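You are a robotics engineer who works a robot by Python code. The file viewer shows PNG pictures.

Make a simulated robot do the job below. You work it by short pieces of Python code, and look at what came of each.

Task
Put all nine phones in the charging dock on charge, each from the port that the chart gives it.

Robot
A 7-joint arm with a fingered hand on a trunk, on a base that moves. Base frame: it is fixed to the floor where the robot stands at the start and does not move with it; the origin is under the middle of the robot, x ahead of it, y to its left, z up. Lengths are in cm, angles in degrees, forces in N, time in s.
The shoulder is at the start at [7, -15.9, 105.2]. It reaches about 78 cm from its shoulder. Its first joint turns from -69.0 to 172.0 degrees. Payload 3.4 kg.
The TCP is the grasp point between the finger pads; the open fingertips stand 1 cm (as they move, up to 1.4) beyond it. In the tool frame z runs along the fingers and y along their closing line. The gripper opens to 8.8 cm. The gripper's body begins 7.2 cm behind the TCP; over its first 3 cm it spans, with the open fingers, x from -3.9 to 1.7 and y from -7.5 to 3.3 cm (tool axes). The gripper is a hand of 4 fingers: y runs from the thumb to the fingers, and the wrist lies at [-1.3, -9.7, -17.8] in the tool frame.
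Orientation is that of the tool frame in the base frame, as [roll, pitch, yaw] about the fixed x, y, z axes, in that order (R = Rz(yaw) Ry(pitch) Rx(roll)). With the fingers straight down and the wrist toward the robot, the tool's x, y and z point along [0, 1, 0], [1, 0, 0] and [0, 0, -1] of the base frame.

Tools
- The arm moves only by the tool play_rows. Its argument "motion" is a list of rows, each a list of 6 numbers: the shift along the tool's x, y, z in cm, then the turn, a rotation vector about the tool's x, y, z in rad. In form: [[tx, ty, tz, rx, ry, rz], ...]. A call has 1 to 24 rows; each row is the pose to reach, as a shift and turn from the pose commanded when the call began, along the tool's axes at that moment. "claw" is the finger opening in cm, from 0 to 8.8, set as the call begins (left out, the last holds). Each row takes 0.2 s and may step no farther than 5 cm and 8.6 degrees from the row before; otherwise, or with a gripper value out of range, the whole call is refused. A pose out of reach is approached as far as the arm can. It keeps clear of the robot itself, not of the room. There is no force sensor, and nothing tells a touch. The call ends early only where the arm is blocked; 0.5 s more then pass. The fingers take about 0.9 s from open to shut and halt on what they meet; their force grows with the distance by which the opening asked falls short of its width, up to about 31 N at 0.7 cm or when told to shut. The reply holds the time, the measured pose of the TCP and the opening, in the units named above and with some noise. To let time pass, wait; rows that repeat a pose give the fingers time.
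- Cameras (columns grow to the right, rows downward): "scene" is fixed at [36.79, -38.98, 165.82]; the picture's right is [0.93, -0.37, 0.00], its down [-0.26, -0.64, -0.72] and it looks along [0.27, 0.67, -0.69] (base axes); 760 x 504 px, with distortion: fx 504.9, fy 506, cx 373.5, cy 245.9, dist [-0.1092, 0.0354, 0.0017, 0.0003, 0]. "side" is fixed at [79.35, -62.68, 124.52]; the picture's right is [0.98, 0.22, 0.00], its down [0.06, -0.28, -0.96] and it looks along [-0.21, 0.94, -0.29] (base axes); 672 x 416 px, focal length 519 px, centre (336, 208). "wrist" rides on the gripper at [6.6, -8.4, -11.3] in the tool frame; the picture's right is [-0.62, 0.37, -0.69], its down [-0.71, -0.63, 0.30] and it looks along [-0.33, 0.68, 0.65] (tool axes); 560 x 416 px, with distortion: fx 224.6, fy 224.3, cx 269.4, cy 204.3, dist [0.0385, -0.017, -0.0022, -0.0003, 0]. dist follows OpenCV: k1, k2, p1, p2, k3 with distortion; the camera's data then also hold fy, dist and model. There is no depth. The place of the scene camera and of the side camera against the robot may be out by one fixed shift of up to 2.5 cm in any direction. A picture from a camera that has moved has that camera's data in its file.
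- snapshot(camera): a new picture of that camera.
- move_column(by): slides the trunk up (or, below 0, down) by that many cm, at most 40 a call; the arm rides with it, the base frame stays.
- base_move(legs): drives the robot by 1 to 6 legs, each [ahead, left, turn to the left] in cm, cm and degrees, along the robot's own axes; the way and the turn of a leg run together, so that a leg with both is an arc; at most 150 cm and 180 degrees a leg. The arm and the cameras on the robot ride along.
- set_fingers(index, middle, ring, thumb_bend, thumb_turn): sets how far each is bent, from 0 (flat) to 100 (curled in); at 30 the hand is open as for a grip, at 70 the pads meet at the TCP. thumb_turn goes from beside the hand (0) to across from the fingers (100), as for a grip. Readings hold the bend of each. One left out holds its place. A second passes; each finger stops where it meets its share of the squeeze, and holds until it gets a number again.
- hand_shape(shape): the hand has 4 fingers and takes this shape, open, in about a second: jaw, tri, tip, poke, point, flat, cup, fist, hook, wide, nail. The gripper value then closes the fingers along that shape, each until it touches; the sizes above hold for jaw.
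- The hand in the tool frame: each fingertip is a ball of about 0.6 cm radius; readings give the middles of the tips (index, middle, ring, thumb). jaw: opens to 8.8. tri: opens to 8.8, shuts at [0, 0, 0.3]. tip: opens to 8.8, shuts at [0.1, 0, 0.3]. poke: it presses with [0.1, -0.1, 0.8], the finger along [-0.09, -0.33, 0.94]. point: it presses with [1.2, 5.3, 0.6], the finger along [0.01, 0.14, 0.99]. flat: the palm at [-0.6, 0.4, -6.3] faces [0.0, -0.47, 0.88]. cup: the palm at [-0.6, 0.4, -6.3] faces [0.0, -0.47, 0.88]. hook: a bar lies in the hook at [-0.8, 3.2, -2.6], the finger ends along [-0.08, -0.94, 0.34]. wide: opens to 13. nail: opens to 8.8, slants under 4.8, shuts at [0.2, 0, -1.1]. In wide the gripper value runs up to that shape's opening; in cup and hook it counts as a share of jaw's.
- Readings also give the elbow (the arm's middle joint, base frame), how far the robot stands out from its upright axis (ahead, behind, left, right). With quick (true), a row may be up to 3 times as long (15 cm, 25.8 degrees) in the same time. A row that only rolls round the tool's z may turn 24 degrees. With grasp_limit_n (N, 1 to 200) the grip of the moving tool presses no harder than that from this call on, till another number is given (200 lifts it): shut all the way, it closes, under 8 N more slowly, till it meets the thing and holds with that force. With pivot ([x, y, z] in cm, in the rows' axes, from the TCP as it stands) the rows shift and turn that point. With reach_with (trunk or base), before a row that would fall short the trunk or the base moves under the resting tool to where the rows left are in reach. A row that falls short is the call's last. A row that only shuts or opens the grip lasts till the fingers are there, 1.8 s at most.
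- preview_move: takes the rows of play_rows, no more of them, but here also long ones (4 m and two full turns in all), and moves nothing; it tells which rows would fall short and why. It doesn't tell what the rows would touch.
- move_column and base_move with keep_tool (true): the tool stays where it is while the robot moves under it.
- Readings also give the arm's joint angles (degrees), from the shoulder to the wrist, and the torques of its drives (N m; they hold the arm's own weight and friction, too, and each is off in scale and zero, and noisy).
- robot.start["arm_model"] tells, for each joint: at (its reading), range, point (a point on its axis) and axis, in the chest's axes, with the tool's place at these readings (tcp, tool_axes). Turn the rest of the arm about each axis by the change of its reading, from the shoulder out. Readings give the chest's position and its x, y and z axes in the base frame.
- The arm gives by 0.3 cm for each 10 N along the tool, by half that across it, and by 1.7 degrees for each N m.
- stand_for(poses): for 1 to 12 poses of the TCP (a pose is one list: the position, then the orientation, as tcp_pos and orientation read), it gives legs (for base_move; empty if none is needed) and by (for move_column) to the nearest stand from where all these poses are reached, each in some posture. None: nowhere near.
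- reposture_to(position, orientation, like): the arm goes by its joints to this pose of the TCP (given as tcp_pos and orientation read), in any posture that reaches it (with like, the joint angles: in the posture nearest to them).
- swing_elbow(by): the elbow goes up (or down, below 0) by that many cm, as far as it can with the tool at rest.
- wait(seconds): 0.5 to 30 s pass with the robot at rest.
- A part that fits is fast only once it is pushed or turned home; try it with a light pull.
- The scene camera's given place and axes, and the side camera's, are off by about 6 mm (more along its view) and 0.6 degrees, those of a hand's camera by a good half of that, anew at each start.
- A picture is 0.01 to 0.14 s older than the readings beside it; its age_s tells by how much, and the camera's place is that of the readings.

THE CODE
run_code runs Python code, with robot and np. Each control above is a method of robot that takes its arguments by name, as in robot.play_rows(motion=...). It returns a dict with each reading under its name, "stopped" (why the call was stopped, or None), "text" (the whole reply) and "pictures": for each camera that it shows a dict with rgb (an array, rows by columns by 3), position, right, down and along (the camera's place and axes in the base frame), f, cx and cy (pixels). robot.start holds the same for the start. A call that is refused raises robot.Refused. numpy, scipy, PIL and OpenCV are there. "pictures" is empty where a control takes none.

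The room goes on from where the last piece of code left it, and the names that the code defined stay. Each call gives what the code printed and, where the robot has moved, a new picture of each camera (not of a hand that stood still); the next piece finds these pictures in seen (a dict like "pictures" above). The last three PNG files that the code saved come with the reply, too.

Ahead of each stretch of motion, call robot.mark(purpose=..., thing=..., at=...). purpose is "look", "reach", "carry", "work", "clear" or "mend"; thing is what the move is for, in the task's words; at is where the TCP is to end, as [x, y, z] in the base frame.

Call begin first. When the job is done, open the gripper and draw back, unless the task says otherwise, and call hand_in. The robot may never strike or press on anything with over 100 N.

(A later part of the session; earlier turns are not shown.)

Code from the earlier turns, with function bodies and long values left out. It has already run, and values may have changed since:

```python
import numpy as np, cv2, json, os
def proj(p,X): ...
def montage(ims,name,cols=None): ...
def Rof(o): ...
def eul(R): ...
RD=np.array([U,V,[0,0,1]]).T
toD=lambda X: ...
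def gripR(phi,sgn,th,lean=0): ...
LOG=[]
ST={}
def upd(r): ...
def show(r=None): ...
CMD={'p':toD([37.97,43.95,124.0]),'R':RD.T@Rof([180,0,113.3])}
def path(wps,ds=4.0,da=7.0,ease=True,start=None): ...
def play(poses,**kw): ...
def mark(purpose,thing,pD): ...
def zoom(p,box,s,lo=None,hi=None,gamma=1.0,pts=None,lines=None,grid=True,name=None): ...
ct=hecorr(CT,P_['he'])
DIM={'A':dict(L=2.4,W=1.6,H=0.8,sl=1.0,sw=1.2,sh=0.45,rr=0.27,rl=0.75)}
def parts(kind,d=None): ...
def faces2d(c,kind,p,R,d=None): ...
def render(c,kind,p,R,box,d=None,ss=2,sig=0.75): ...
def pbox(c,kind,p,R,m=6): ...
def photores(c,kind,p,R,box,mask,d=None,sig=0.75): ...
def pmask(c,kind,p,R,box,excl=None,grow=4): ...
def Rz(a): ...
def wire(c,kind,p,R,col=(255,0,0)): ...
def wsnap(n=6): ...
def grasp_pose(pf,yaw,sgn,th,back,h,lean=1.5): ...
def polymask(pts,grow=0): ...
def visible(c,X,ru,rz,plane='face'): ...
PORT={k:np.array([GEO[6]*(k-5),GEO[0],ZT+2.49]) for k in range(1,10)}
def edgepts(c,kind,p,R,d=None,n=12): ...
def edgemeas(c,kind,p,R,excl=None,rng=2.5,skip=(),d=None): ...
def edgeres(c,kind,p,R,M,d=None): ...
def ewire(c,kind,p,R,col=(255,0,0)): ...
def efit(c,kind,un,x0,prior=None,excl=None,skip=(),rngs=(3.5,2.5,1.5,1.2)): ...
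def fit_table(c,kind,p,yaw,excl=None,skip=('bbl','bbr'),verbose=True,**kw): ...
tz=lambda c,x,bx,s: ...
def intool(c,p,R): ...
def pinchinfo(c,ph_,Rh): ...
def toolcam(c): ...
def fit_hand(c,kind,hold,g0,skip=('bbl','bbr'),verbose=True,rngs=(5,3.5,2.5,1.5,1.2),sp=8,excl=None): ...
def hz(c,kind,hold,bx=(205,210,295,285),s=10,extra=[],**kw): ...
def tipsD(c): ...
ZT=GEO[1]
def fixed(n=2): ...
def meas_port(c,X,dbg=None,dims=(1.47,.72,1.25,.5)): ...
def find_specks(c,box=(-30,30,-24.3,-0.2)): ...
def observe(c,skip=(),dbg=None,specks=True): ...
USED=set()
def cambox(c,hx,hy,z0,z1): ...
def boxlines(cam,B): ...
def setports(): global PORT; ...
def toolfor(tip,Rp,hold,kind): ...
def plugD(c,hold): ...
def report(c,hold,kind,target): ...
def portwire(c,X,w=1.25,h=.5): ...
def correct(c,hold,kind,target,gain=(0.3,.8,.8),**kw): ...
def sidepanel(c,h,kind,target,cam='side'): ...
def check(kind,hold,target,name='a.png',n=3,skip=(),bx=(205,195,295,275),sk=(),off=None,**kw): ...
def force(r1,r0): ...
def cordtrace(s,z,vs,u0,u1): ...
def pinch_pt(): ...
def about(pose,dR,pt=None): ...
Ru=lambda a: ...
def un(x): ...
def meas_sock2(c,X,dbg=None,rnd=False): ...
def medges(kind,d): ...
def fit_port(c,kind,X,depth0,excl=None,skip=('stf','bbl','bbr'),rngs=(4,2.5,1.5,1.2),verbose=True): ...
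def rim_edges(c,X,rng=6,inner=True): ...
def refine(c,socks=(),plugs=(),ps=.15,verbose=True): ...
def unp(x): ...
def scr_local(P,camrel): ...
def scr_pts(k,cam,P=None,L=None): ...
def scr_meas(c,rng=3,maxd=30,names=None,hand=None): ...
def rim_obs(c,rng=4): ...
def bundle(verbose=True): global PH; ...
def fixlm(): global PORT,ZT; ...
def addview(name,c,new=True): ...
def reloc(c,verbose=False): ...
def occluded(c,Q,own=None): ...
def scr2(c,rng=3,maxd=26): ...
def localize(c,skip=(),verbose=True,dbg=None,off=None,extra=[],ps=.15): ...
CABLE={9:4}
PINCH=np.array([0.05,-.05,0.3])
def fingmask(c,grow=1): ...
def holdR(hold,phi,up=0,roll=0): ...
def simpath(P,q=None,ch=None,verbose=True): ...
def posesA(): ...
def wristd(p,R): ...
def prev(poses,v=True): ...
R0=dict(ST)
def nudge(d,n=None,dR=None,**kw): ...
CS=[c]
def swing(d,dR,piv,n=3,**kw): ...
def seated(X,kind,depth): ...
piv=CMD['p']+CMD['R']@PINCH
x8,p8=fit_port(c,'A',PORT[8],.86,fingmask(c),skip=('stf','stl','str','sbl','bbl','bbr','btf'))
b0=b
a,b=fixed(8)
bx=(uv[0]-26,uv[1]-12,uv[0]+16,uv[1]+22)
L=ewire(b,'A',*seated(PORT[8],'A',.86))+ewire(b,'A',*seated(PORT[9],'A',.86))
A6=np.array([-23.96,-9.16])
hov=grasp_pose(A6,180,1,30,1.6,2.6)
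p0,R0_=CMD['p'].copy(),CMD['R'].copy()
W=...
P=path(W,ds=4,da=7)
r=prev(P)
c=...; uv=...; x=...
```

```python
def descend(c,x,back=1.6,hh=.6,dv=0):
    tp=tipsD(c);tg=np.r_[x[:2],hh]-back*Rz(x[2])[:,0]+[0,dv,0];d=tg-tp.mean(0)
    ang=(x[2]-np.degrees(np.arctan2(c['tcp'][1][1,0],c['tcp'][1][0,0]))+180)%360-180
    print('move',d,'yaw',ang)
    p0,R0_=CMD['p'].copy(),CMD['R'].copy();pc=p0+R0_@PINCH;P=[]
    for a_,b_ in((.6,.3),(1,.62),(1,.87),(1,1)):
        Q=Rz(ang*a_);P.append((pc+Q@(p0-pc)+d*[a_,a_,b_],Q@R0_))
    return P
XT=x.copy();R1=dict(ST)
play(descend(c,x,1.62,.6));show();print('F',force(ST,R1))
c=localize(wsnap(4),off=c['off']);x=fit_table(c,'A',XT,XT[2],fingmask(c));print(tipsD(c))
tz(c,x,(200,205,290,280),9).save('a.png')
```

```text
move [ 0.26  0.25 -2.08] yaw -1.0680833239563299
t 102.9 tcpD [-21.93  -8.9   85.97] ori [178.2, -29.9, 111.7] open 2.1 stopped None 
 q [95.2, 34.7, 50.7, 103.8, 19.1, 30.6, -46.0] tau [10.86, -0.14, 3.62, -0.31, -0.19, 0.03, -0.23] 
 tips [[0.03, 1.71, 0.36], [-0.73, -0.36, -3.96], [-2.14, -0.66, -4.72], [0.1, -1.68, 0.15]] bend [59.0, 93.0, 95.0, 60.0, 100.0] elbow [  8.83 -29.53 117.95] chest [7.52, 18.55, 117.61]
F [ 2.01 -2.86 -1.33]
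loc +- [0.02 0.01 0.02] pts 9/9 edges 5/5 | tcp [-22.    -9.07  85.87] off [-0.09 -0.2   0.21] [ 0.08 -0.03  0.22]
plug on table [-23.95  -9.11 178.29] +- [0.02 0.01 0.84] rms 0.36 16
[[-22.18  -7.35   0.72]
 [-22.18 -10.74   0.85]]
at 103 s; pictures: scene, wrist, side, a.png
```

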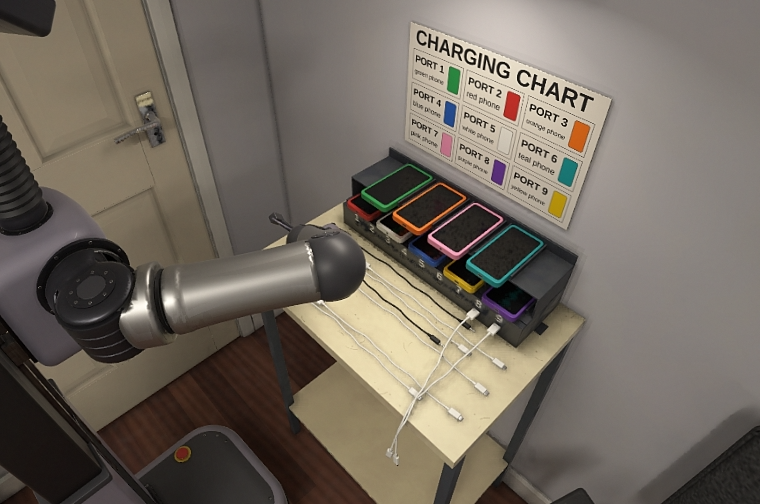

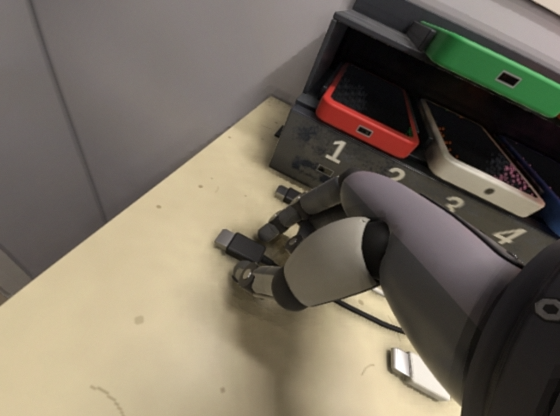

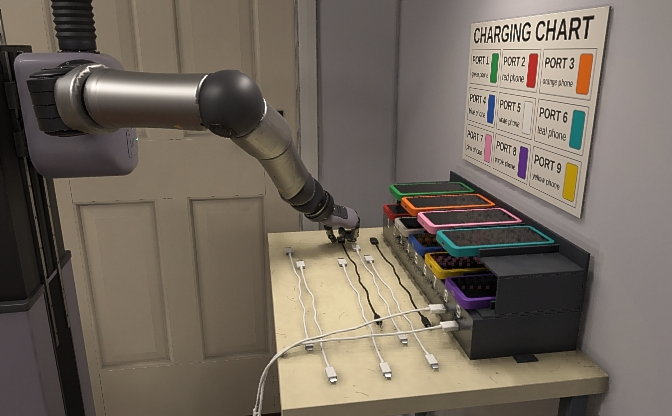

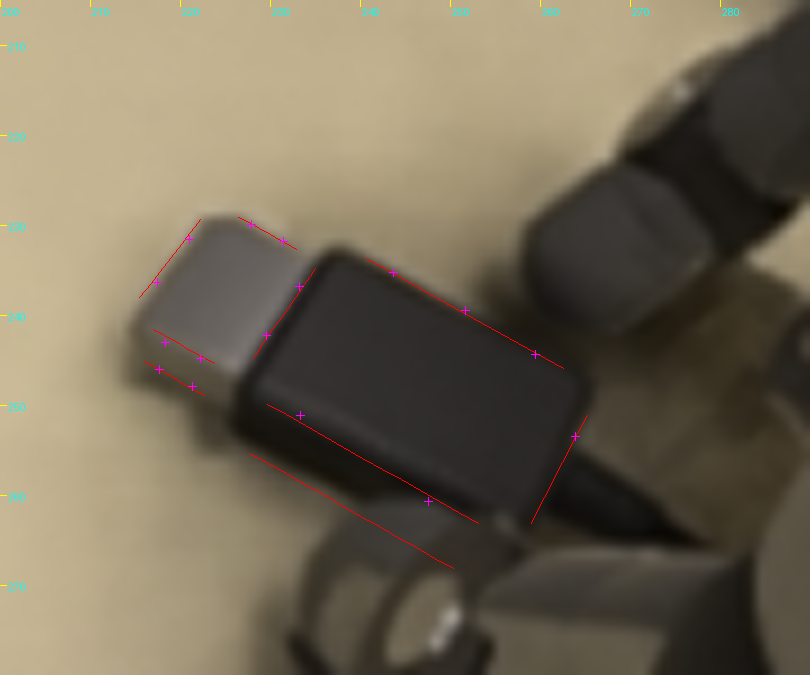

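```python
XT=x.copy();R1=dict(ST)
nudge([-.14,0,-.17]);print('F',force(ST,R1));c=localize(wsnap(2),off=c['off']);print(tipsD(c),ST['fingertips'])
play([(CMD['p'],CMD['R'])],claw=0,grasp_limit_n=12);show();print('F',force(ST,R1))
c=localize(wsnap(4),off=c['off']);x=fit_table(c,'A',XT,XT[2],fingmask(c));print(tipsD(c))
HOLD=intool(c,np.r_[x[:2],ZT+DIM['A']['H']/2],Rz(x[2]));G0=pinchinfo(c,*HOLD);print(G0)
tz(c,x,(200,205,290,280),9).save('a.png')
```

```text
F [-2.9   3.07 -4.27]
loc +- [0.02 0.01 0.02] pts 9/9 edges 5/5 | tcp [-22.    -9.06  85.86] off [ 0.04 -0.19  0.37] [ 0.06 -0.01  0.22]
[[-22.18  -7.34   0.71]
 [-22.19 -10.79   0.94]] [[0.03, 1.71, 0.36], [-0.73, -0.36, -3.96], [-2.14, -0.66, -4.72], [0.15, -1.74, 0.06]]
t 104.8 tcpD [-22.09  -9.1   85.99] ori [178.3, -30.0, 111.5] open 1.11 stopped None 
 q [95.1, 34.6, 50.7, 103.8, 19.1, 30.6, -45.9] tau [10.35, -0.43, 3.24, -1.04, -0.19, 0.19, -0.27] 
 tips [[-0.06, 0.95, 0.28], [-0.7, -0.23, -4.58], [-2.09, -0.63, -5.1], [0.13, -1.45, 0.19]] bend [66.0, 97.0, 99.0, 63.0, 100.0] elbow [  8.88 -29.4  117.72] chest [7.47, 18.52, 117.6]
F [-1.61  2.85 -3.28]
loc +- [0.02 0.01 0.02] pts 10/10 edges 4/4 | tcp [-22.07  -9.18  85.8 ] off [-0.03 -0.31  0.32] [0.09 0.   0.25]
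plug on table [-23.99  -9.4  179.39] +- [0.02 0.01 0.88] rms 0.44 13
[[-22.15  -8.22   0.66]
 [-22.3  -10.63   0.77]]
[[-1.83 -1.19  0.29]
 [-1.7   1.21  0.4 ]]
at 105 s; pictures: scene, wrist, side, a.png
```

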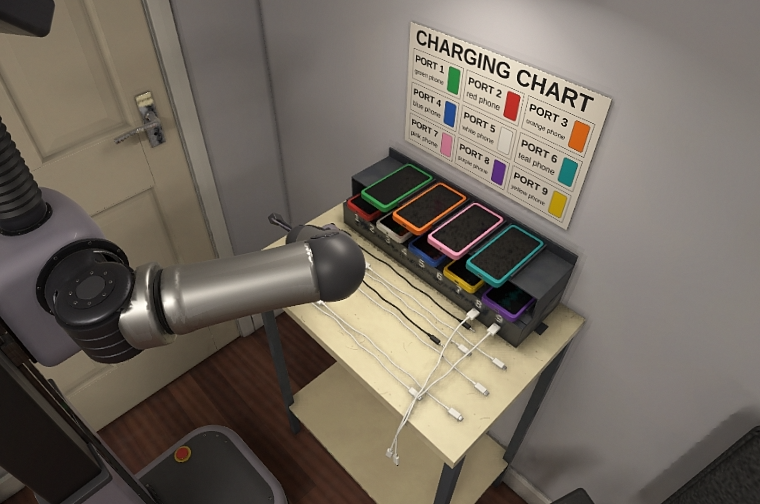

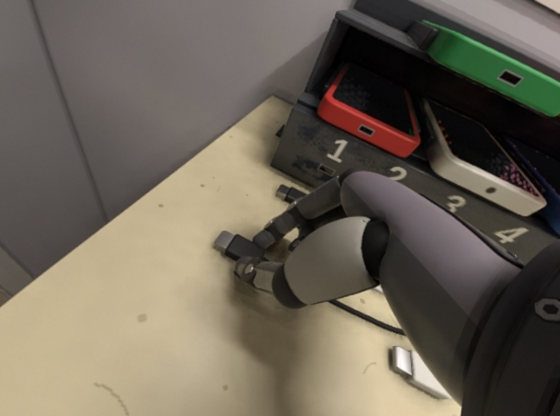

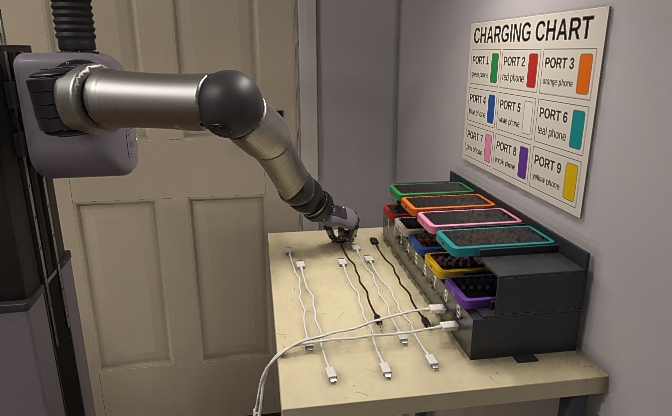

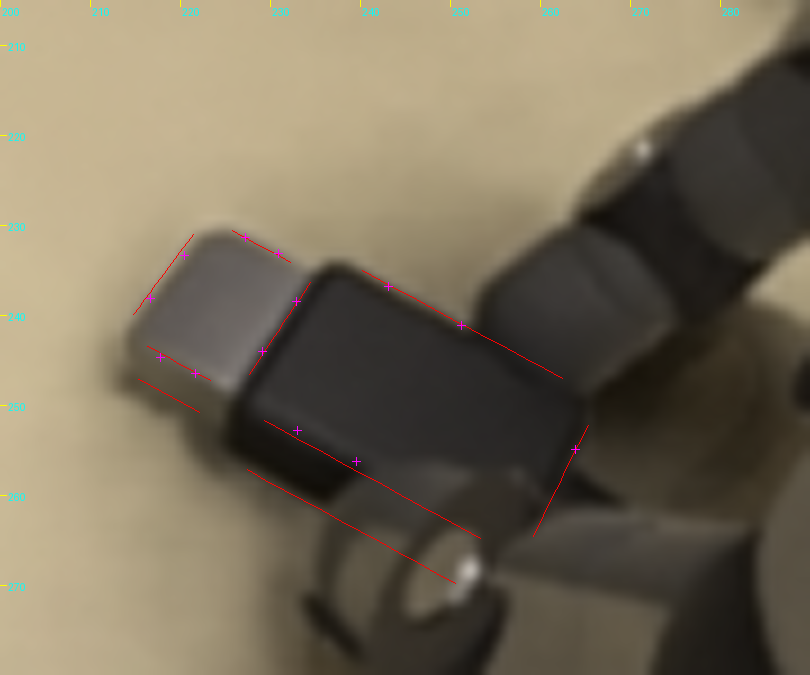

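```python
mark('carry','USB-A plug of a black cable, to port 7',toolfor(PORT[7]+[0,-1.7,0],Rz(90),HOLD,'A')[0])
p0=CMD['p'].copy()
play([(p0+[0,0,z_],CMD['R']) for z_ in(.6,1.4,2.2,2.8)]);show()
c=localize(wsnap(4),off=np.array([-.1,-.2,0]));h=fit_hand(c,'A',HOLD,G0);p_,R_=plugD(c,h);print(p_,eul(Rz(180)@R_),pinchinfo(c,*h))
hz(c,'A',h,(200,205,290,280),9).save('a.png')
```

```text
t 106.1 tcpD [-22.05  -8.91  88.33] ori [178.2, -29.8, 111.6] open 0.86 stopped None 
 q [100.3, 34.8, 49.2, 106.4, 23.4, 30.8, -47.1] tau [13.55, -0.08, 4.66, -0.85, -0.19, -0.14, -0.2] 
 tips [[0.22, 0.54, 0.35], [-0.67, -0.24, -4.91], [-2.13, -0.3, -5.47], [-0.03, -1.11, 0.23]] bend [70.0, 100.0, 100.0, 65.0, 100.0] elbow [  8.82 -29.61 120.13] chest [7.56, 18.69, 117.64]
loc +- [0.02 0.02 0.02] pts 5/5 edges 28/28 | tcp [-22.14  -9.03  88.24] off [-0.09 -0.16 -0.05] [ 0.09 -0.09  0.23]
in hand d [ 0.1  -0.    0.63 -4.52 -4.83  4.08] +- [0.04 0.02 0.12 3.3  2.58 1.3 ] rms 0.26 10 tip [ 2.05 -0.43  2.29]
[-24.11  -9.33  87.19] [-4.69 -4.56  3.65] [[-1.59 -0.82  0.94]
 [-1.75  0.84  1.02]]
at 106 s; pictures: scene, wrist, side, a.png
```

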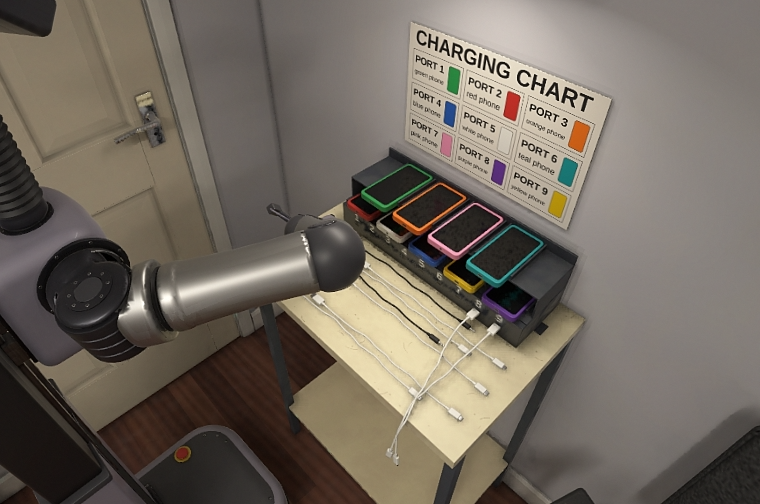

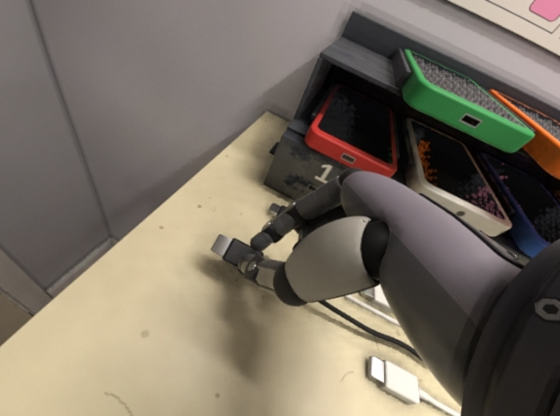

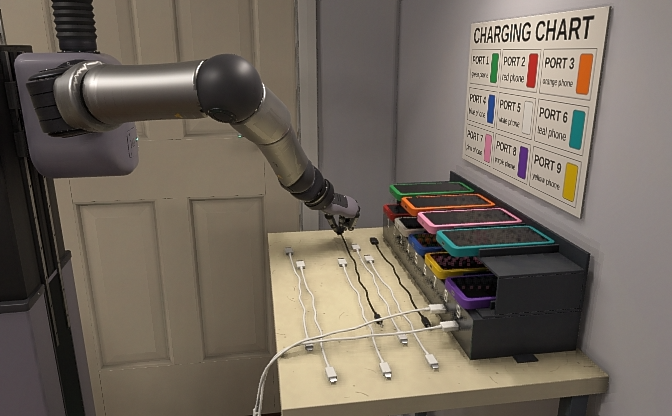

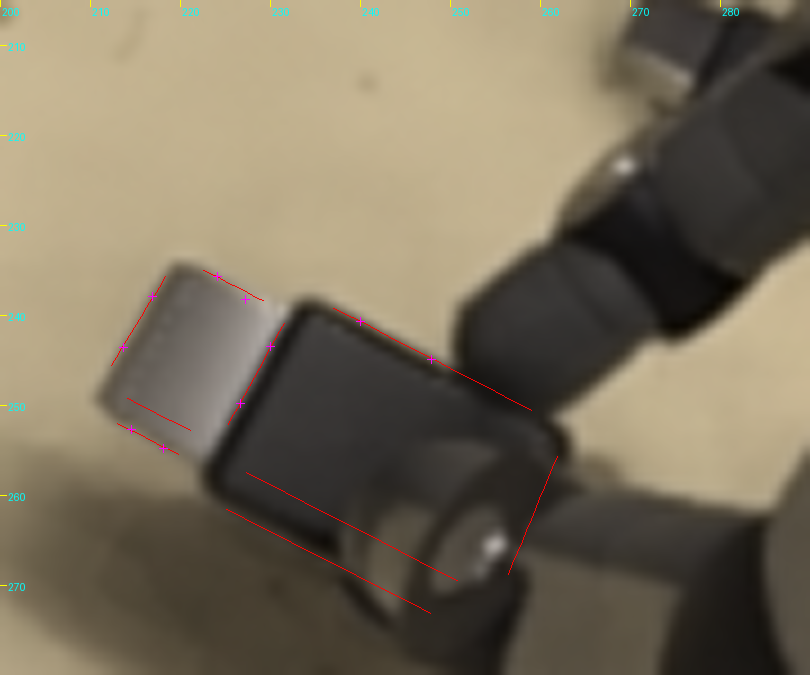

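```python
for L_ in LOG:
    if 'tcp_pos' in L_:
        p=toD(L_['tcp_pos']);R=RD.T@Rof(L_['orientation']);tp=p+np.array(L_['fingertips'])[[0,3]]@R.T
        if p[2]<87.2: print(L_['t'],L_['shape'],L_['opening'],p,L_['orientation'],np.array(L_['fingertips'])[[0,3]].ravel(),'h',tp[:,2]-ZT,L_['bend'][0],L_['bend'][3])
a,b=fixed(6);uv=proj(b,ST['p'])[0]
zoom(b,(uv[0]-30,uv[1]-35,uv[0]+35,uv[1]+20),14,gamma=.7,name='a.png')
```

```text
10.7 tip 2.81 [-17.22 -20.37  86.  ] [178.4, -30.2, 113.0] [ 0.05  1.84  0.35  0.1  -2.04  0.26] h [0.87 0.88] 57.0 57.0
11.6 tip 0.98 [-17.28 -20.41  86.05] [178.6, -30.2, 113.1] [ 0.03  1.09  0.37  0.22 -1.56  0.42] h [0.87 0.87] 64.0 64.0
16.9 nail 2.02 [-20.76 -14.21  85.42] [178.2, -25.0, 112.5] [ 0.22  1.6  -1.05  0.2  -1.59 -1.15] h [1.61 1.6 ] 71.0 50.0
17.7 nail 2.02 [-20.57 -14.35  84.64] [178.2, -25.0, 112.4] [ 0.22  1.6  -1.05  0.2  -1.59 -1.15] h [0.83 0.82] 71.0 50.0
18.9 nail 1.27 [-20.6  -14.33  84.64] [178.3, -24.8, 112.4] [ 0.32  1.06 -0.95  0.25 -1.39 -1.2 ] h [0.77 0.9 ] 73.0 50.0
20.4 nail 1.97 [-20.42 -14.4   84.56] [178.2, -25.0, 112.5] [ 0.24  1.6  -1.05  0.27 -1.69 -1.16] h [0.76 0.78] 71.0 50.0
21.2 nail 1.41 [-20.51 -14.46  84.5 ] [178.3, -25.0, 112.5] [ 0.39  1.13 -1.01  0.36 -1.39 -1.21] h [0.71 0.81] 73.0 50.0
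22.5 nail 1.18 [-20.54 -14.41  87.17] [178.2, -25.0, 112.4] [ 0.26  1.11 -1.02  0.15 -1.37 -1.19] h [3.34 3.37] 73.0 50.0
41.7 nail 1.07 [ 20.2  -13.69  86.28] [177.8, -25.0, 37.4] [ 0.38  1.03 -0.98  0.16 -1.41 -1.18] h [2.47 2.47] 73.0 50.0
43.8 nail 1.07 [ 20.32 -13.92  84.72] [177.8, -25.0, 37.4] [ 0.38  1.03 -0.98  0.16 -1.41 -1.18] h [0.91 0.91] 73.0 50.0
44.6 nail 1.12 [ 20.43 -14.08  84.61] [177.8, -25.0, 37.4] [ 0.38  1.03 -0.98  0.16 -1.31 -1.19] h [0.8  0.81] 73.0 50.0
46.4 nail 1.06 [20.37 -3.26 86.65] [177.9, -24.9, 20.0] [ 0.29  1.18 -0.98  0.3  -1.33 -1.13] h [2.8  2.86] 73.0 50.0
47.4 nail 1.05 [20.14 -2.05 86.79] [177.0, -20.1, 24.6] [ 0.29  1.18 -0.98  0.3  -1.33 -1.13] h [2.97 2.99] 73.0 50.0
48.6 nail 1.05 [20.04 -1.33 86.82] [177.0, -20.2, 24.6] [ 0.29  1.18 -0.98  0.26 -1.29 -1.1 ] h [3.   2.98] 73.0 50.0
49.7 nail 1.16 [20.34 -0.51 86.79] [177.0, -20.2, 24.5] [ 0.29  1.18 -0.98  0.25 -1.2  -1.18] h [2.97 3.03] 73.0 50.0
50.7 nail 1.17 [20.1  -0.44 86.87] [176.4, -28.9, 24.7] [ 0.29  1.18 -0.98  0.25 -1.2  -1.18] h [3.03 3.06] 73.0 50.0
51.8 nail 0.97 [20.28 -0.39 86.96] [176.8, -29.2, 24.6] [ 0.86  1.05 -1.08  0.12 -1.22 -1.19] h [3.47 3.1 ] 73.0 50.0
52.8 nail 1.06 [20.05 -0.32 86.98] [176.9, -29.4, 24.9] [ 0.28  1.16 -1.03 -0.01 -1.31 -1.24] h [3.17 3.09] 73.0 50.0
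54.3 nail 2.11 [19.96 -0.15 86.84] [176.9, -29.3, 24.9] [ 0.16  1.66 -1.03  0.18 -1.64 -1.08] h [3.   2.89] 71.0 50.0
55.3 nail 2.11 [19.98 -1.53 86.88] [176.9, -29.3, 24.9] [ 0.16  1.66 -1.03  0.18 -1.64 -1.08] h [3.04 2.93] 71.0 50.0
56.3 nail 2.11 [20.06 -1.47 86.34] [176.9, -29.3, 24.9] [ 0.16  1.66 -1.03  0.18 -1.64 -1.08] h [2.5  2.39] 71.0 50.0
57.8 nail 1.2 [20.06 -1.48 86.33] [176.9, -29.3, 24.9] [ 0.24  1.13 -1.11  0.23 -1.32 -1.24] h [2.57 2.56] 73.0 50.0
59.0 nail 1.13 [20.31 -1.19 86.63] [176.4, -27.4, 25.0] [ 0.29  1.04 -1.1   0.03 -1.32 -1.27] h [2.9 2.8] 73.0 50.0
60.1 nail 1.13 [20.24 -1.6  86.5 ] [176.6, -27.6, 25.0] [ 0.29  1.04 -1.1   0.18 -1.32 -1.18] h [2.76 2.66] 74.0 50.0
61.1 nail 1.11 [20.32 -1.44 86.56] [177.7, -26.6, 20.5] [ 0.29  1.04 -1.1   0.18 -1.32 -1.18] h [2.81 2.75] 74.0 50.0
62.4 nail 1.11 [20.22 -1.23 86.76] [177.5, -26.6, 20.6] [ 0.29  1.04 -1.1   0.18 -1.32 -1.18] h [3.02 2.95] 74.0 50.0
63.5 nail 1.14 [20.28 -1.   86.65] [177.7, -29.7, 20.3] [ 0.29  1.04 -1.1   0.18 -1.32 -1.18] h [2.89 2.82] 74.0 50.0
64.5 nail 1.05 [20.21 -0.66 86.54] [177.6, -31.0, 20.2] [ 0.18  0.96 -1.06  0.06 -1.31 -1.17] h [2.68 2.63] 73.0 50.0
65.7 nail 1.11 [20.27 -0.3  86.55] [177.7, -33.2, 20.5] [ 0.29  0.99 -1.09  0.12 -1.24 -1.19] h [2.76 2.67] 74.0 50.0
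66.7 nail 1.12 [20.19 -0.01 86.58] [177.8, -33.2, 20.4] [ 0.29  0.99 -1.09 -0.01 -1.33 -1.33] h [2.78 2.75] 74.0 50.0
67.9 nail 1.0 [20.23 -0.22 86.45] [177.8, -33.2, 20.5] [ 0.36  1.03 -0.99  0.21 -1.2  -1.18] h [2.61 2.62] 73.0 50.0
68.4 nail 0.99 [20.04 -0.45 86.41] [177.8, -33.2, 20.5] [ 0.36  1.03 -0.99  0.21 -1.2  -1.18] h [2.57 2.58] 73.0 50.0
69.1 nail 1.75 [20.14 -0.25 86.54] [177.8, -33.1, 20.5] [ 0.19  1.43 -1.03  0.19 -1.62 -1.16] h [2.65 2.67] 72.0 50.0
75.3 tip 2.0 [-22.16 -23.07  86.84] [178.3, -29.9, 113.2] [ 0.07  1.62  0.4  -0.08 -1.68  0.1 ] h [1.67 1.77] 60.0 60.0
76.6 tip 2.21 [-21.9  -22.99  85.83] [176.3, -30.2, 114.2] [ 0.07  1.53  0.35 -0.08 -1.68  0.1 ] h [0.75 0.71] 61.0 60.0
77.4 tip 1.41 [-21.91 -22.74  86.05] [176.2, -30.2, 114.3] [ 0.14  1.29  0.38 -0.02 -1.64  0.21] h [0.97 0.87] 62.0 61.0
78.7 tip 0.91 [-21.87 -22.97  85.93] [176.6, -30.1, 113.9] [ 0.17  0.68  0.49 -0.09 -1.46  0.19] h [0.73 0.75] 67.0 61.0
102.9 tip 2.1 [-21.93  -8.9   85.97] [178.2, -29.9, 111.7] [ 0.03  1.71  0.36  0.1  -1.68  0.15] h [0.82 0.95] 59.0 60.0
103.3 tip 2.13 [-21.94  -8.89  85.96] [178.2, -29.9, 111.5] [ 0.03  1.71  0.36  0.15 -1.74  0.06] h [0.81 1.04] 59.0 60.0
104.8 tip 1.11 [-22.09  -9.1   85.99] [178.3, -30.0, 111.5] [-0.06  0.95  0.28  0.13 -1.45  0.19] h [0.84 0.96] 66.0 63.0
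at 106 s; pictures: a.png
```

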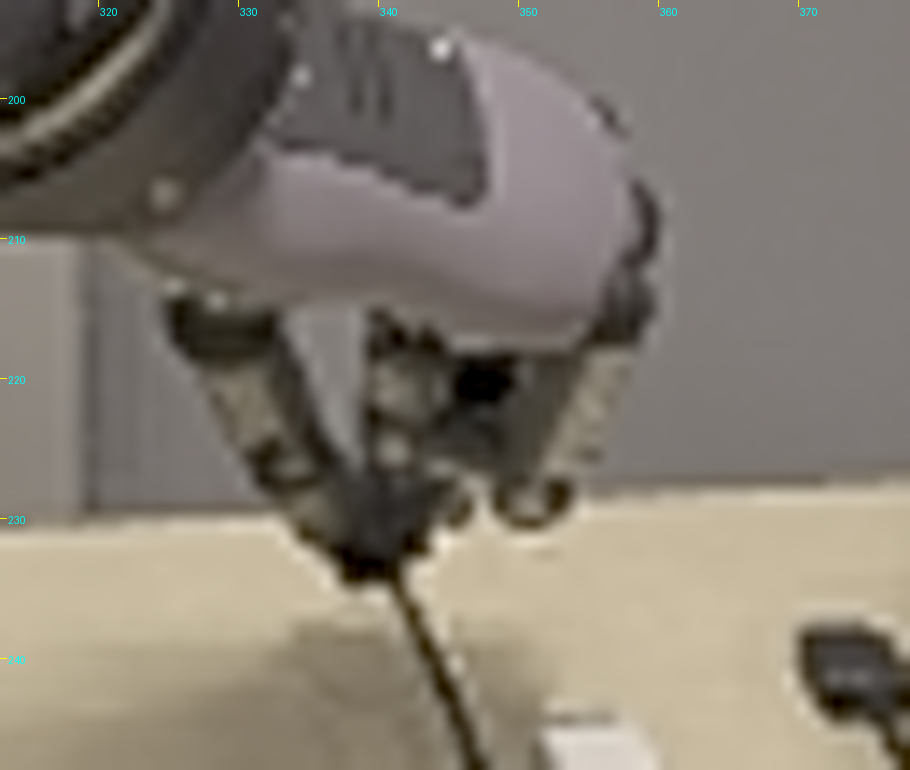

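```python
print([(L_['t'],L_['fingertips'],L_['bend']) for L_ in LOG if L_.get('shape')=='nail'][:3])
mark('mend','USB-A plug of a black cable: set down to grip anew',CMD['p']-[0,0,2.1])
p0=CMD['p'].copy()
play([(p0+[0,0,-z_],CMD['R']) for z_ in(.8,1.6,2.1)])
play([(CMD['p'],CMD['R'])],claw=2.8);
PINCH=np.array([.11,-.14,-1.05])
hov=grasp_pose((-24,-9.3),180,1,25,1.6,3.9,lean=1.5)
play(path([hov],ds=1.2));upd(robot.hand_shape(shape='nail'));show()
c=localize(wsnap(4),off=np.array([-.1,-.2,0]));x=fit_table(c,'A',(-24,-9.3),180,fingmask(c),rngs=(8,6,4,2.5,1.5,1.2));print(tipsD(c))
uv=proj(c,np.r_[x[:2],ZT])[0];tz(c,x,(uv[0]-35,uv[1]-35,uv[0]+55,uv[1]+40),9).save('a.png')
```

```text
[(14.1, [[0.05, 4.62, 0.24], [-0.84, -0.19, -3.91], [-1.99, -0.6, -4.73], [-0.16, -4.34, 0.28]], [33.0, 93.0, 95.0, 32.0, 100.0]), (15.5, [[0.11, 1.98, -0.96], [-0.81, -0.23, -3.95], [-1.99, -0.6, -4.73], [0.12, -2.26, -1.14]], [68.0, 93.0, 95.0, 46.0, 100.0]), (16.9, [[0.22, 1.6, -1.05], [-0.8, -0.37, -3.94], [-2.1, -0.59, -4.64], [0.2, -1.59, -1.15]], [71.0, 93.0, 95.0, 50.0, 100.0])]
t 110.4 tcpD [-22.91  -9.24  88.01] ori [178.4, -25.3, 112.4] open 8.26 stopped None 
 q [102.7, 29.8, 46.7, 105.7, 27.7, 33.1, -48.9] tau [13.05, -0.01, 4.67, -1.34, -0.27, 0.0, -0.15] 
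 tips [[0.11, 4.89, 0.2], [-0.69, -0.32, -4.0], [-2.09, -0.58, -4.71], [0.0, -5.04, 0.21]] bend [31.0, 93.0, 95.0, 33.0, 98.0] elbow [  7.27 -28.95 121.59] chest [7.55, 18.7, 117.64]
loc +- [0.02 0.02 0.02] pts 6/6 edges 26/26 | tcp [-22.89  -9.23  87.77] off [-0.15 -0.09 -0.03] [0.05 0.32 0.16]
plug on table [-24.11  -9.64 178.39] +- [0.01 0.01 0.59] rms 0.44 15
[[-23.09  -4.34   2.87]
 [-22.97 -14.26   2.55]]
at 110 s; pictures: scene, wrist, side, a.png
```

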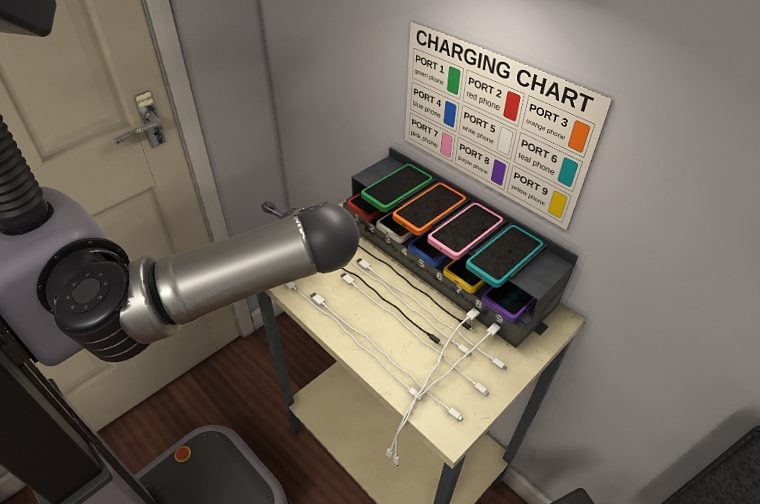

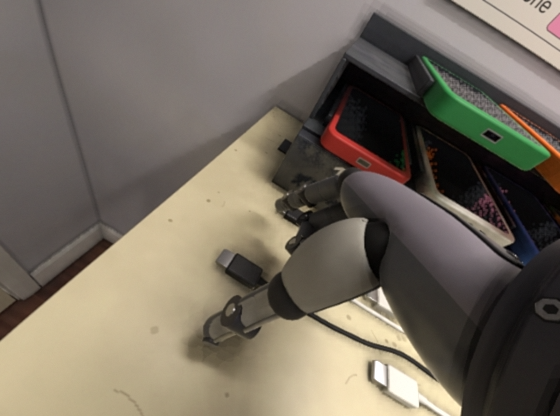

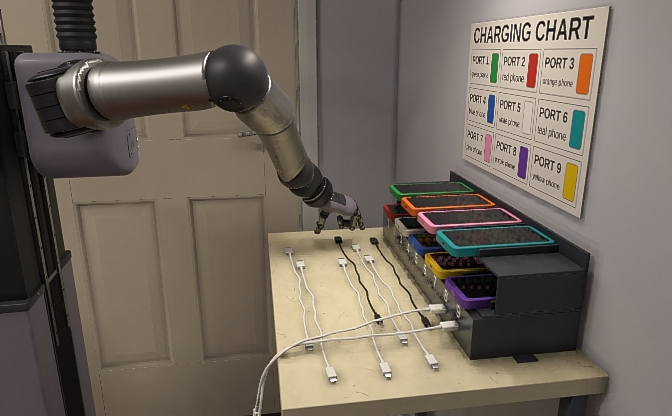

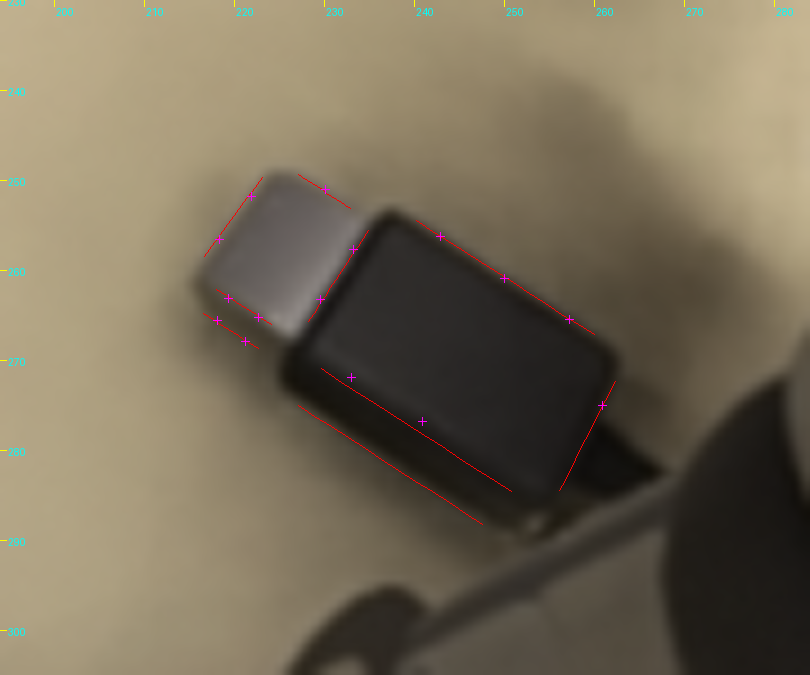

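```python
a,b=fixed(8);uv=proj(b,ST['p'])[0];pt,Rt=c['tcp']
L=[]
for x_,col in((-2.3,(255,0,0)),(-.9,(0,255,0))):
    for y_ in(2,3): L.append((proj(b,pt+np.array([[x_,y_,-3],[x_,y_,-1]])@Rt.T),col))
    for z_ in(-1,-2,-3): L.append((proj(b,pt+np.array([[x_,1.5,z_],[x_,3.5,z_]])@Rt.T),col))
i1=zoom(b,(uv[0]-10,uv[1]-25,uv[0]+35,uv[1]+15),14,gamma=.7,lines=L[:5]);i0=zoom(b,(uv[0]-10,uv[1]-25,uv[0]+35,uv[1]+15),14,gamma=.7)
L=[]
for x_,col in((-2.3,(255,0,0)),(-.9,(0,255,0))):
    for y_ in(2,3): L.append((proj(ct,np.array([[x_,y_,-3],[x_,y_,-1]])),col))
    for z_ in(-1,-2,-3): L.append((proj(ct,np.array([[x_,1.5,z_],[x_,3.5,z_]])),col))
i2=zoom(c,(265,195,345,270),7.5,gamma=.6,lines=L)
montage([i0,i1,i2],'a.png',2)
```

```text
at 110 s; pictures: a.png
```

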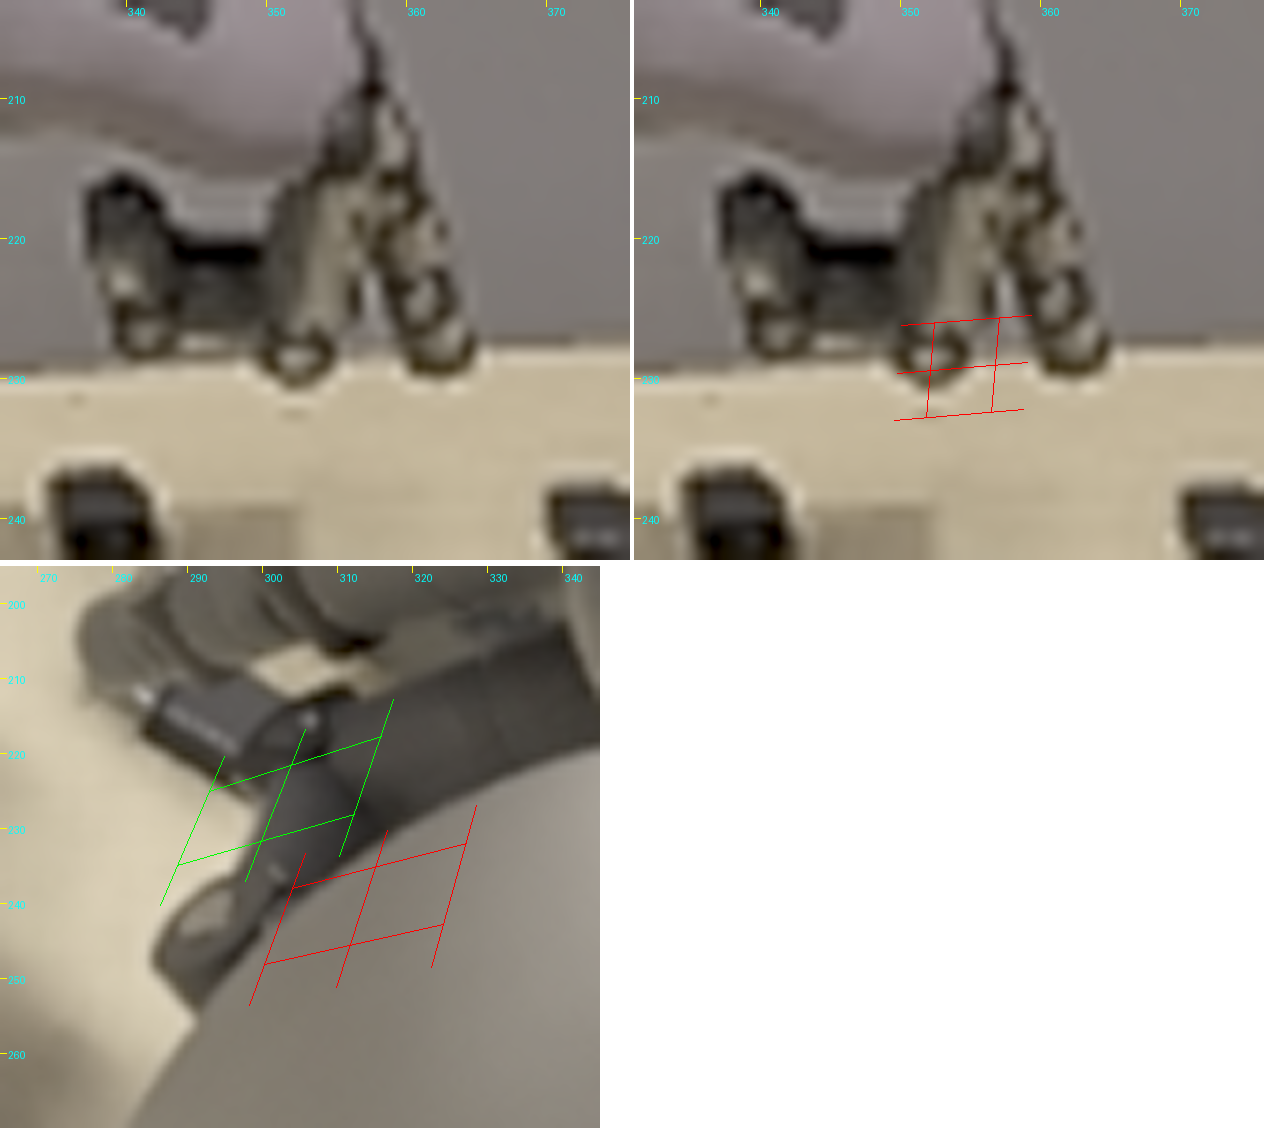

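```python
NT=np.array([[.22,1.65,-1.05],[.2,-1.65,-1.15]])
def nailpose(x,back,hh,th,lean,off):
    R=gripR(x[2],1,th,lean);return np.r_[x[:2],ZT+hh]-back*Rz(x[2])[:,0]-R@(NT.mean(0)+[0,-.08,0])-off,R
XT=x.copy();R1=dict(ST)
g=nailpose(x,1.6,.68,23,1.5,np.array([-.1,-.1,0]))
mark('reach','USB-A plug of a black cable, for port 7',g[0])
P=[(CMD['p']+[0,0,0],CMD['R'])]+path([(g[0]+[0,0,1.6],g[1])],ds=.6)+[(g[0]+[0,0,z_],g[1]) for z_ in(.9,.35,0)]
play(P[1:],claw=2.2);show();print('F',force(ST,R1))
c=localize(wsnap(4),off=c['off']);x=fit_table(c,'A',XT,XT[2],fingmask(c));print(tipsD(c))
tz(c,x,(210,200,300,275),9).save('a.png')
```

```text
t 112.1 tcpD [-22.72  -9.42  84.62] ori [178.3, -23.1, 110.6] open 2.24 stopped None 
 q [97.4, 28.4, 47.6, 103.7, 24.4, 37.2, -47.5] tau [12.95, 0.01, 4.58, -1.05, -0.3, 0.04, -0.16] 
 tips [[0.23, 1.6, -1.1], [-0.69, -0.32, -4.0], [-2.09, -0.58, -4.71], [0.18, -1.8, -1.2]] bend [71.0, 93.0, 95.0, 50.0, 100.0] elbow [  6.27 -28.1  119.27] chest [7.47, 18.61, 117.6]
F [ 0.52 -0.75  0.51]
loc +- [0.02 0.01 0.02] pts 8/8 edges 0/0 | tcp [-22.72  -9.59  84.56] off [-0.07 -0.12  0.07] [0.12 0.17 0.  ]
plug on table [-24.09  -9.64 178.11] +- [0.01 0.01 1.13] rms 0.57 13
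[[-22.45  -8.02   0.81]
 [-22.46 -11.43   0.78]]
at 112 s; pictures: scene, wrist, side, a.png
```

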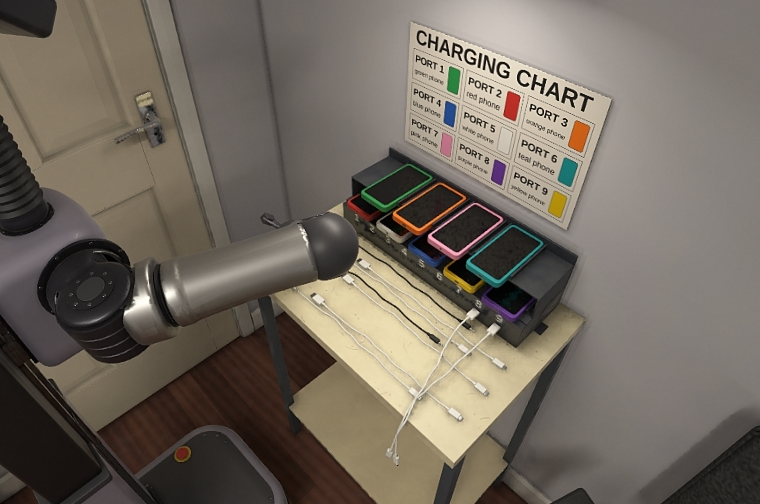

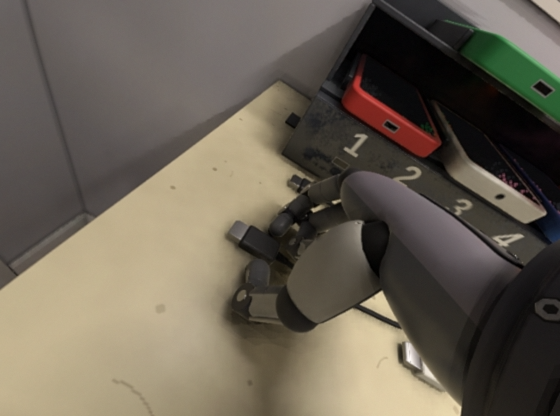

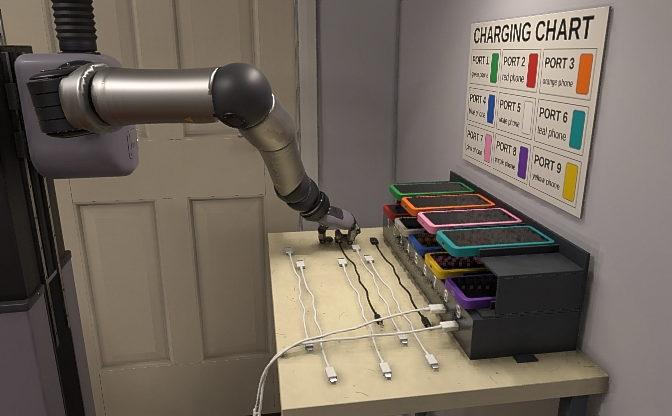

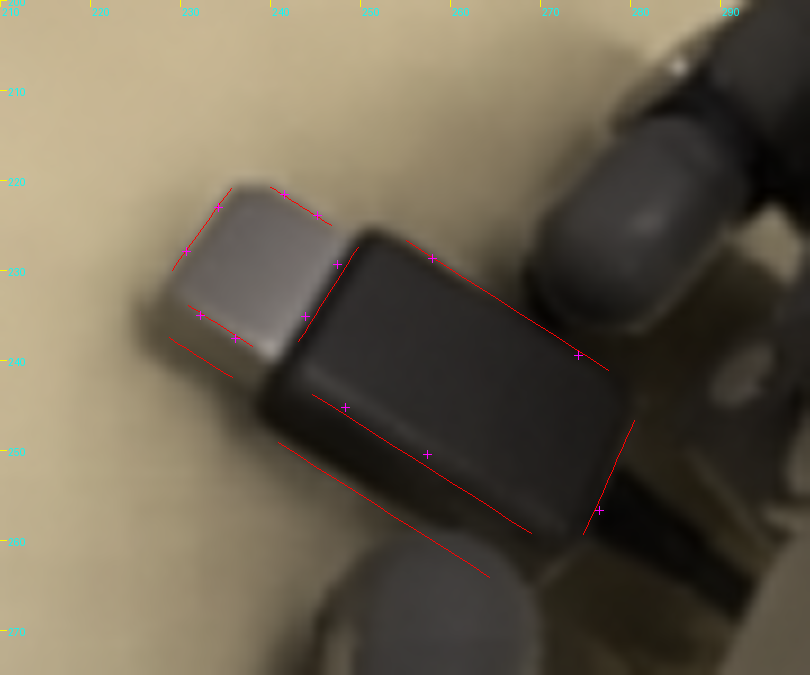

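```python
XT=x.copy();R1=dict(ST)
nudge([0,0,-.2]);print('F',force(ST,R1));c=localize(wsnap(2),off=c['off']);print(tipsD(c),ST['fingertips'])
play([(CMD['p'],CMD['R'])],claw=0,grasp_limit_n=7);show();print('F',force(ST,R1))
c=localize(wsnap(4),off=c['off']);x=fit_table(c,'A',XT,XT[2],fingmask(c));print(tipsD(c))
HOLD=intool(c,np.r_[x[:2],ZT+DIM['A']['H']/2],Rz(x[2]));G0=pinchinfo(c,*HOLD);print(G0)
tz(c,x,(210,200,300,275),9).save('a.png')
```

```text
F [-2.29  2.42 -4.85]
loc +- [0.02 0.01 0.02] pts 8/8 edges 0/0 | tcp [-22.7   -9.59  84.43] off [-0.06 -0.12  0.15] [ 0.24  0.2  -0.01]
[[-22.4   -7.94   0.67]
 [-22.45 -11.43   0.65]] [[0.19, 1.69, -1.1], [-0.69, -0.32, -4.0], [-2.09, -0.58, -4.71], [0.18, -1.8, -1.2]]
t 114.1 tcpD [-22.8  -9.5  84.5] ori [178.3, -23.2, 110.7] open 1.14 stopped None 
 q [97.1, 28.3, 47.6, 103.5, 24.1, 37.1, -47.3] tau [12.31, 0.12, 3.69, -1.13, -0.23, 0.14, -0.21] 
 tips [[0.21, 1.02, -1.01], [-0.72, -0.33, -4.61], [-2.06, -0.55, -5.2], [0.15, -1.39, -1.23]] bend [73.0, 98.0, 99.0, 50.0, 100.0] elbow [  6.25 -28.3  118.8 ] chest [7.47, 18.56, 117.54]
F [ 0.44  0.24 -1.77]
loc +- [0.02 0.01 0.02] pts 8/8 edges 0/0 | tcp [-22.71  -9.65  84.38] off [-0.06 -0.18  0.1 ] [0.19 0.19 0.  ]
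plug on table [-24.11  -9.91 180.35] +- [0.01 0.01 1.17] rms 0.57 14
[[-22.47  -8.67   0.53]
 [-22.4  -11.08   0.64]]
[[-1.64 -1.23  0.16]
 [-1.7   1.19  0.26]]
at 114 s; pictures: scene, wrist, side, a.png
```

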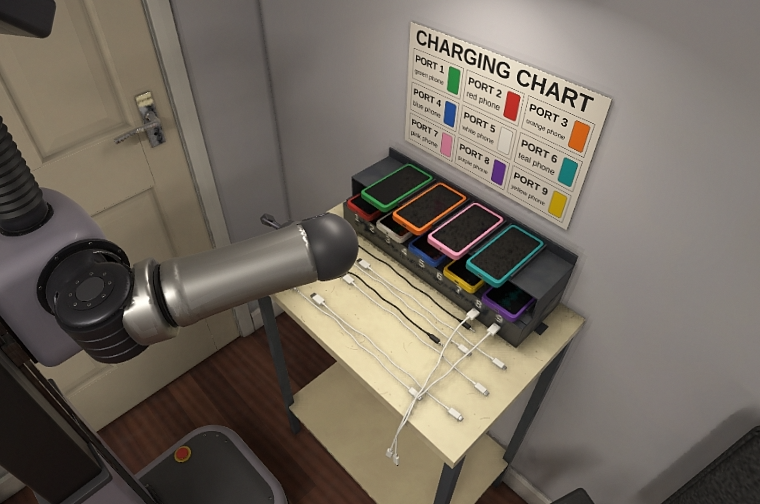

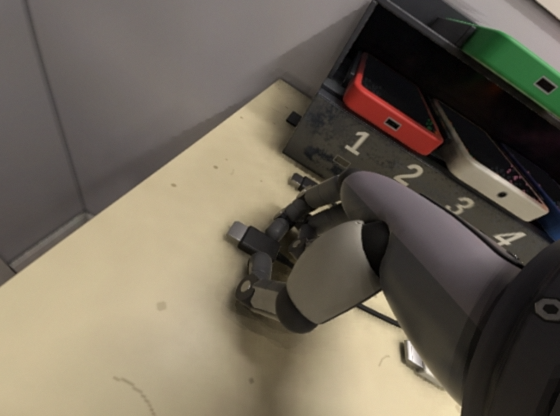

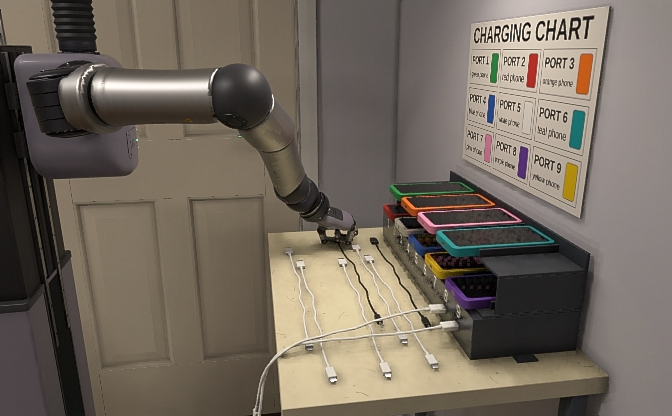

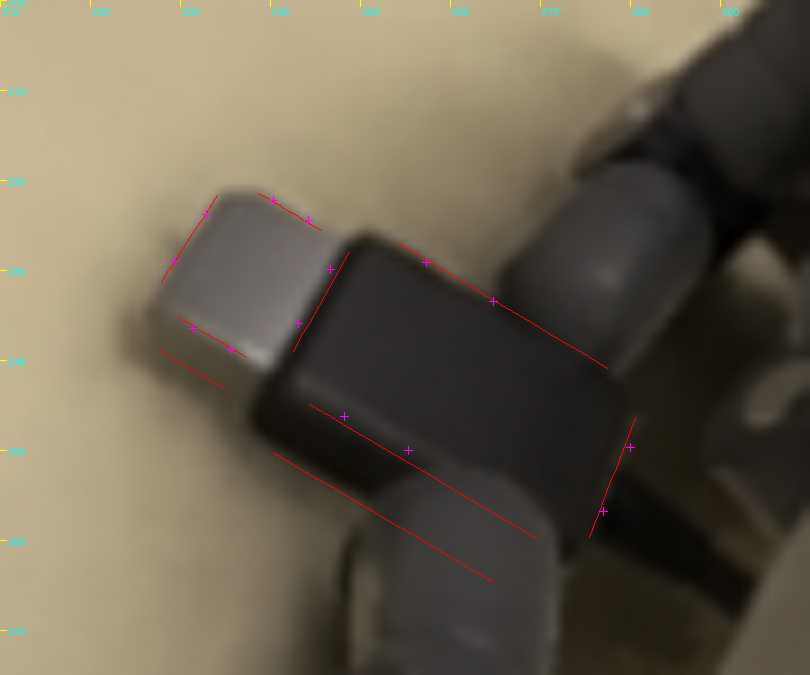

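```python
def carryW(hold,u,phi=108,up=0,vh=-21.8,zt=124,A=None,B=None,port=None):
    p0=CMD['p']
    W=[(p0+[.3,0,3],CMD['R']),((p0[0]+.3*(u-p0[0]),min(p0[1],-9)-1.5,104),holdR(hold,172,8)),((p0[0]+.7*(u-p0[0]),-13,118),holdR(hold,(170+phi)/2+5,8)),
       ((u,-17.5,zt),holdR(hold,phi+15,up+3)),((u,vh,zt-4),holdR(hold,phi+6,up)),((u,vh,104),holdR(hold,phi-4,up)),((u,-12,92),holdR(hold,94,up/3))]
    return W+[toolfor(np.array([u,-1.5,87.7]),Rz(90),hold,'A')]
import io,contextlib
for u in(10,0,-10,-20):
    for phi,up in((115,-10),(105,-10),(95,-10),(105,-18),(85,-5)):
        P=path(carryW(HOLD,u,phi,up),ds=3.5,da=6);r=prev(P,False);print(u,phi,up,len(P),round(min(wristd(*p) for p in P),1),r['text'].split('\n')[0][:125])
```

```text
10 115 -10 34 25.1 every row is in reach
10 105 -10 32 26.2 every row is in reach
10 95 -10 33 27.7 every row is in reach
10 105 -18 33 28.4 every row is in reach
10 85 -5 34 28.0 every row is in reach
0 115 -10 31 24.5 every row is in reach
0 105 -10 31 26.2 every row is in reach
0 95 -10 33 28.0 every row is in reach
0 105 -18 32 28.6 every row is in reach
0 85 -5 34 28.6 every row is in reach
-10 115 -10 30 27.8 every row is in reach
-10 105 -10 31 29.8 every row is in reach
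-10 95 -10 32 30.9 every row is in reach
-10 105 -18 32 31.0 every row is in reach
-10 85 -5 34 30.9 every row is in reach
-20 115 -10 30 32.3 every row is in reach
-20 105 -10 31 32.3 every row is in reach
-20 95 -10 32 32.2 every row is in reach
-20 105 -18 32 32.3 every row is in reach
-20 85 -5 33 32.2 every row is in reach
at 114 s; pictures: scene, wrist, side
```

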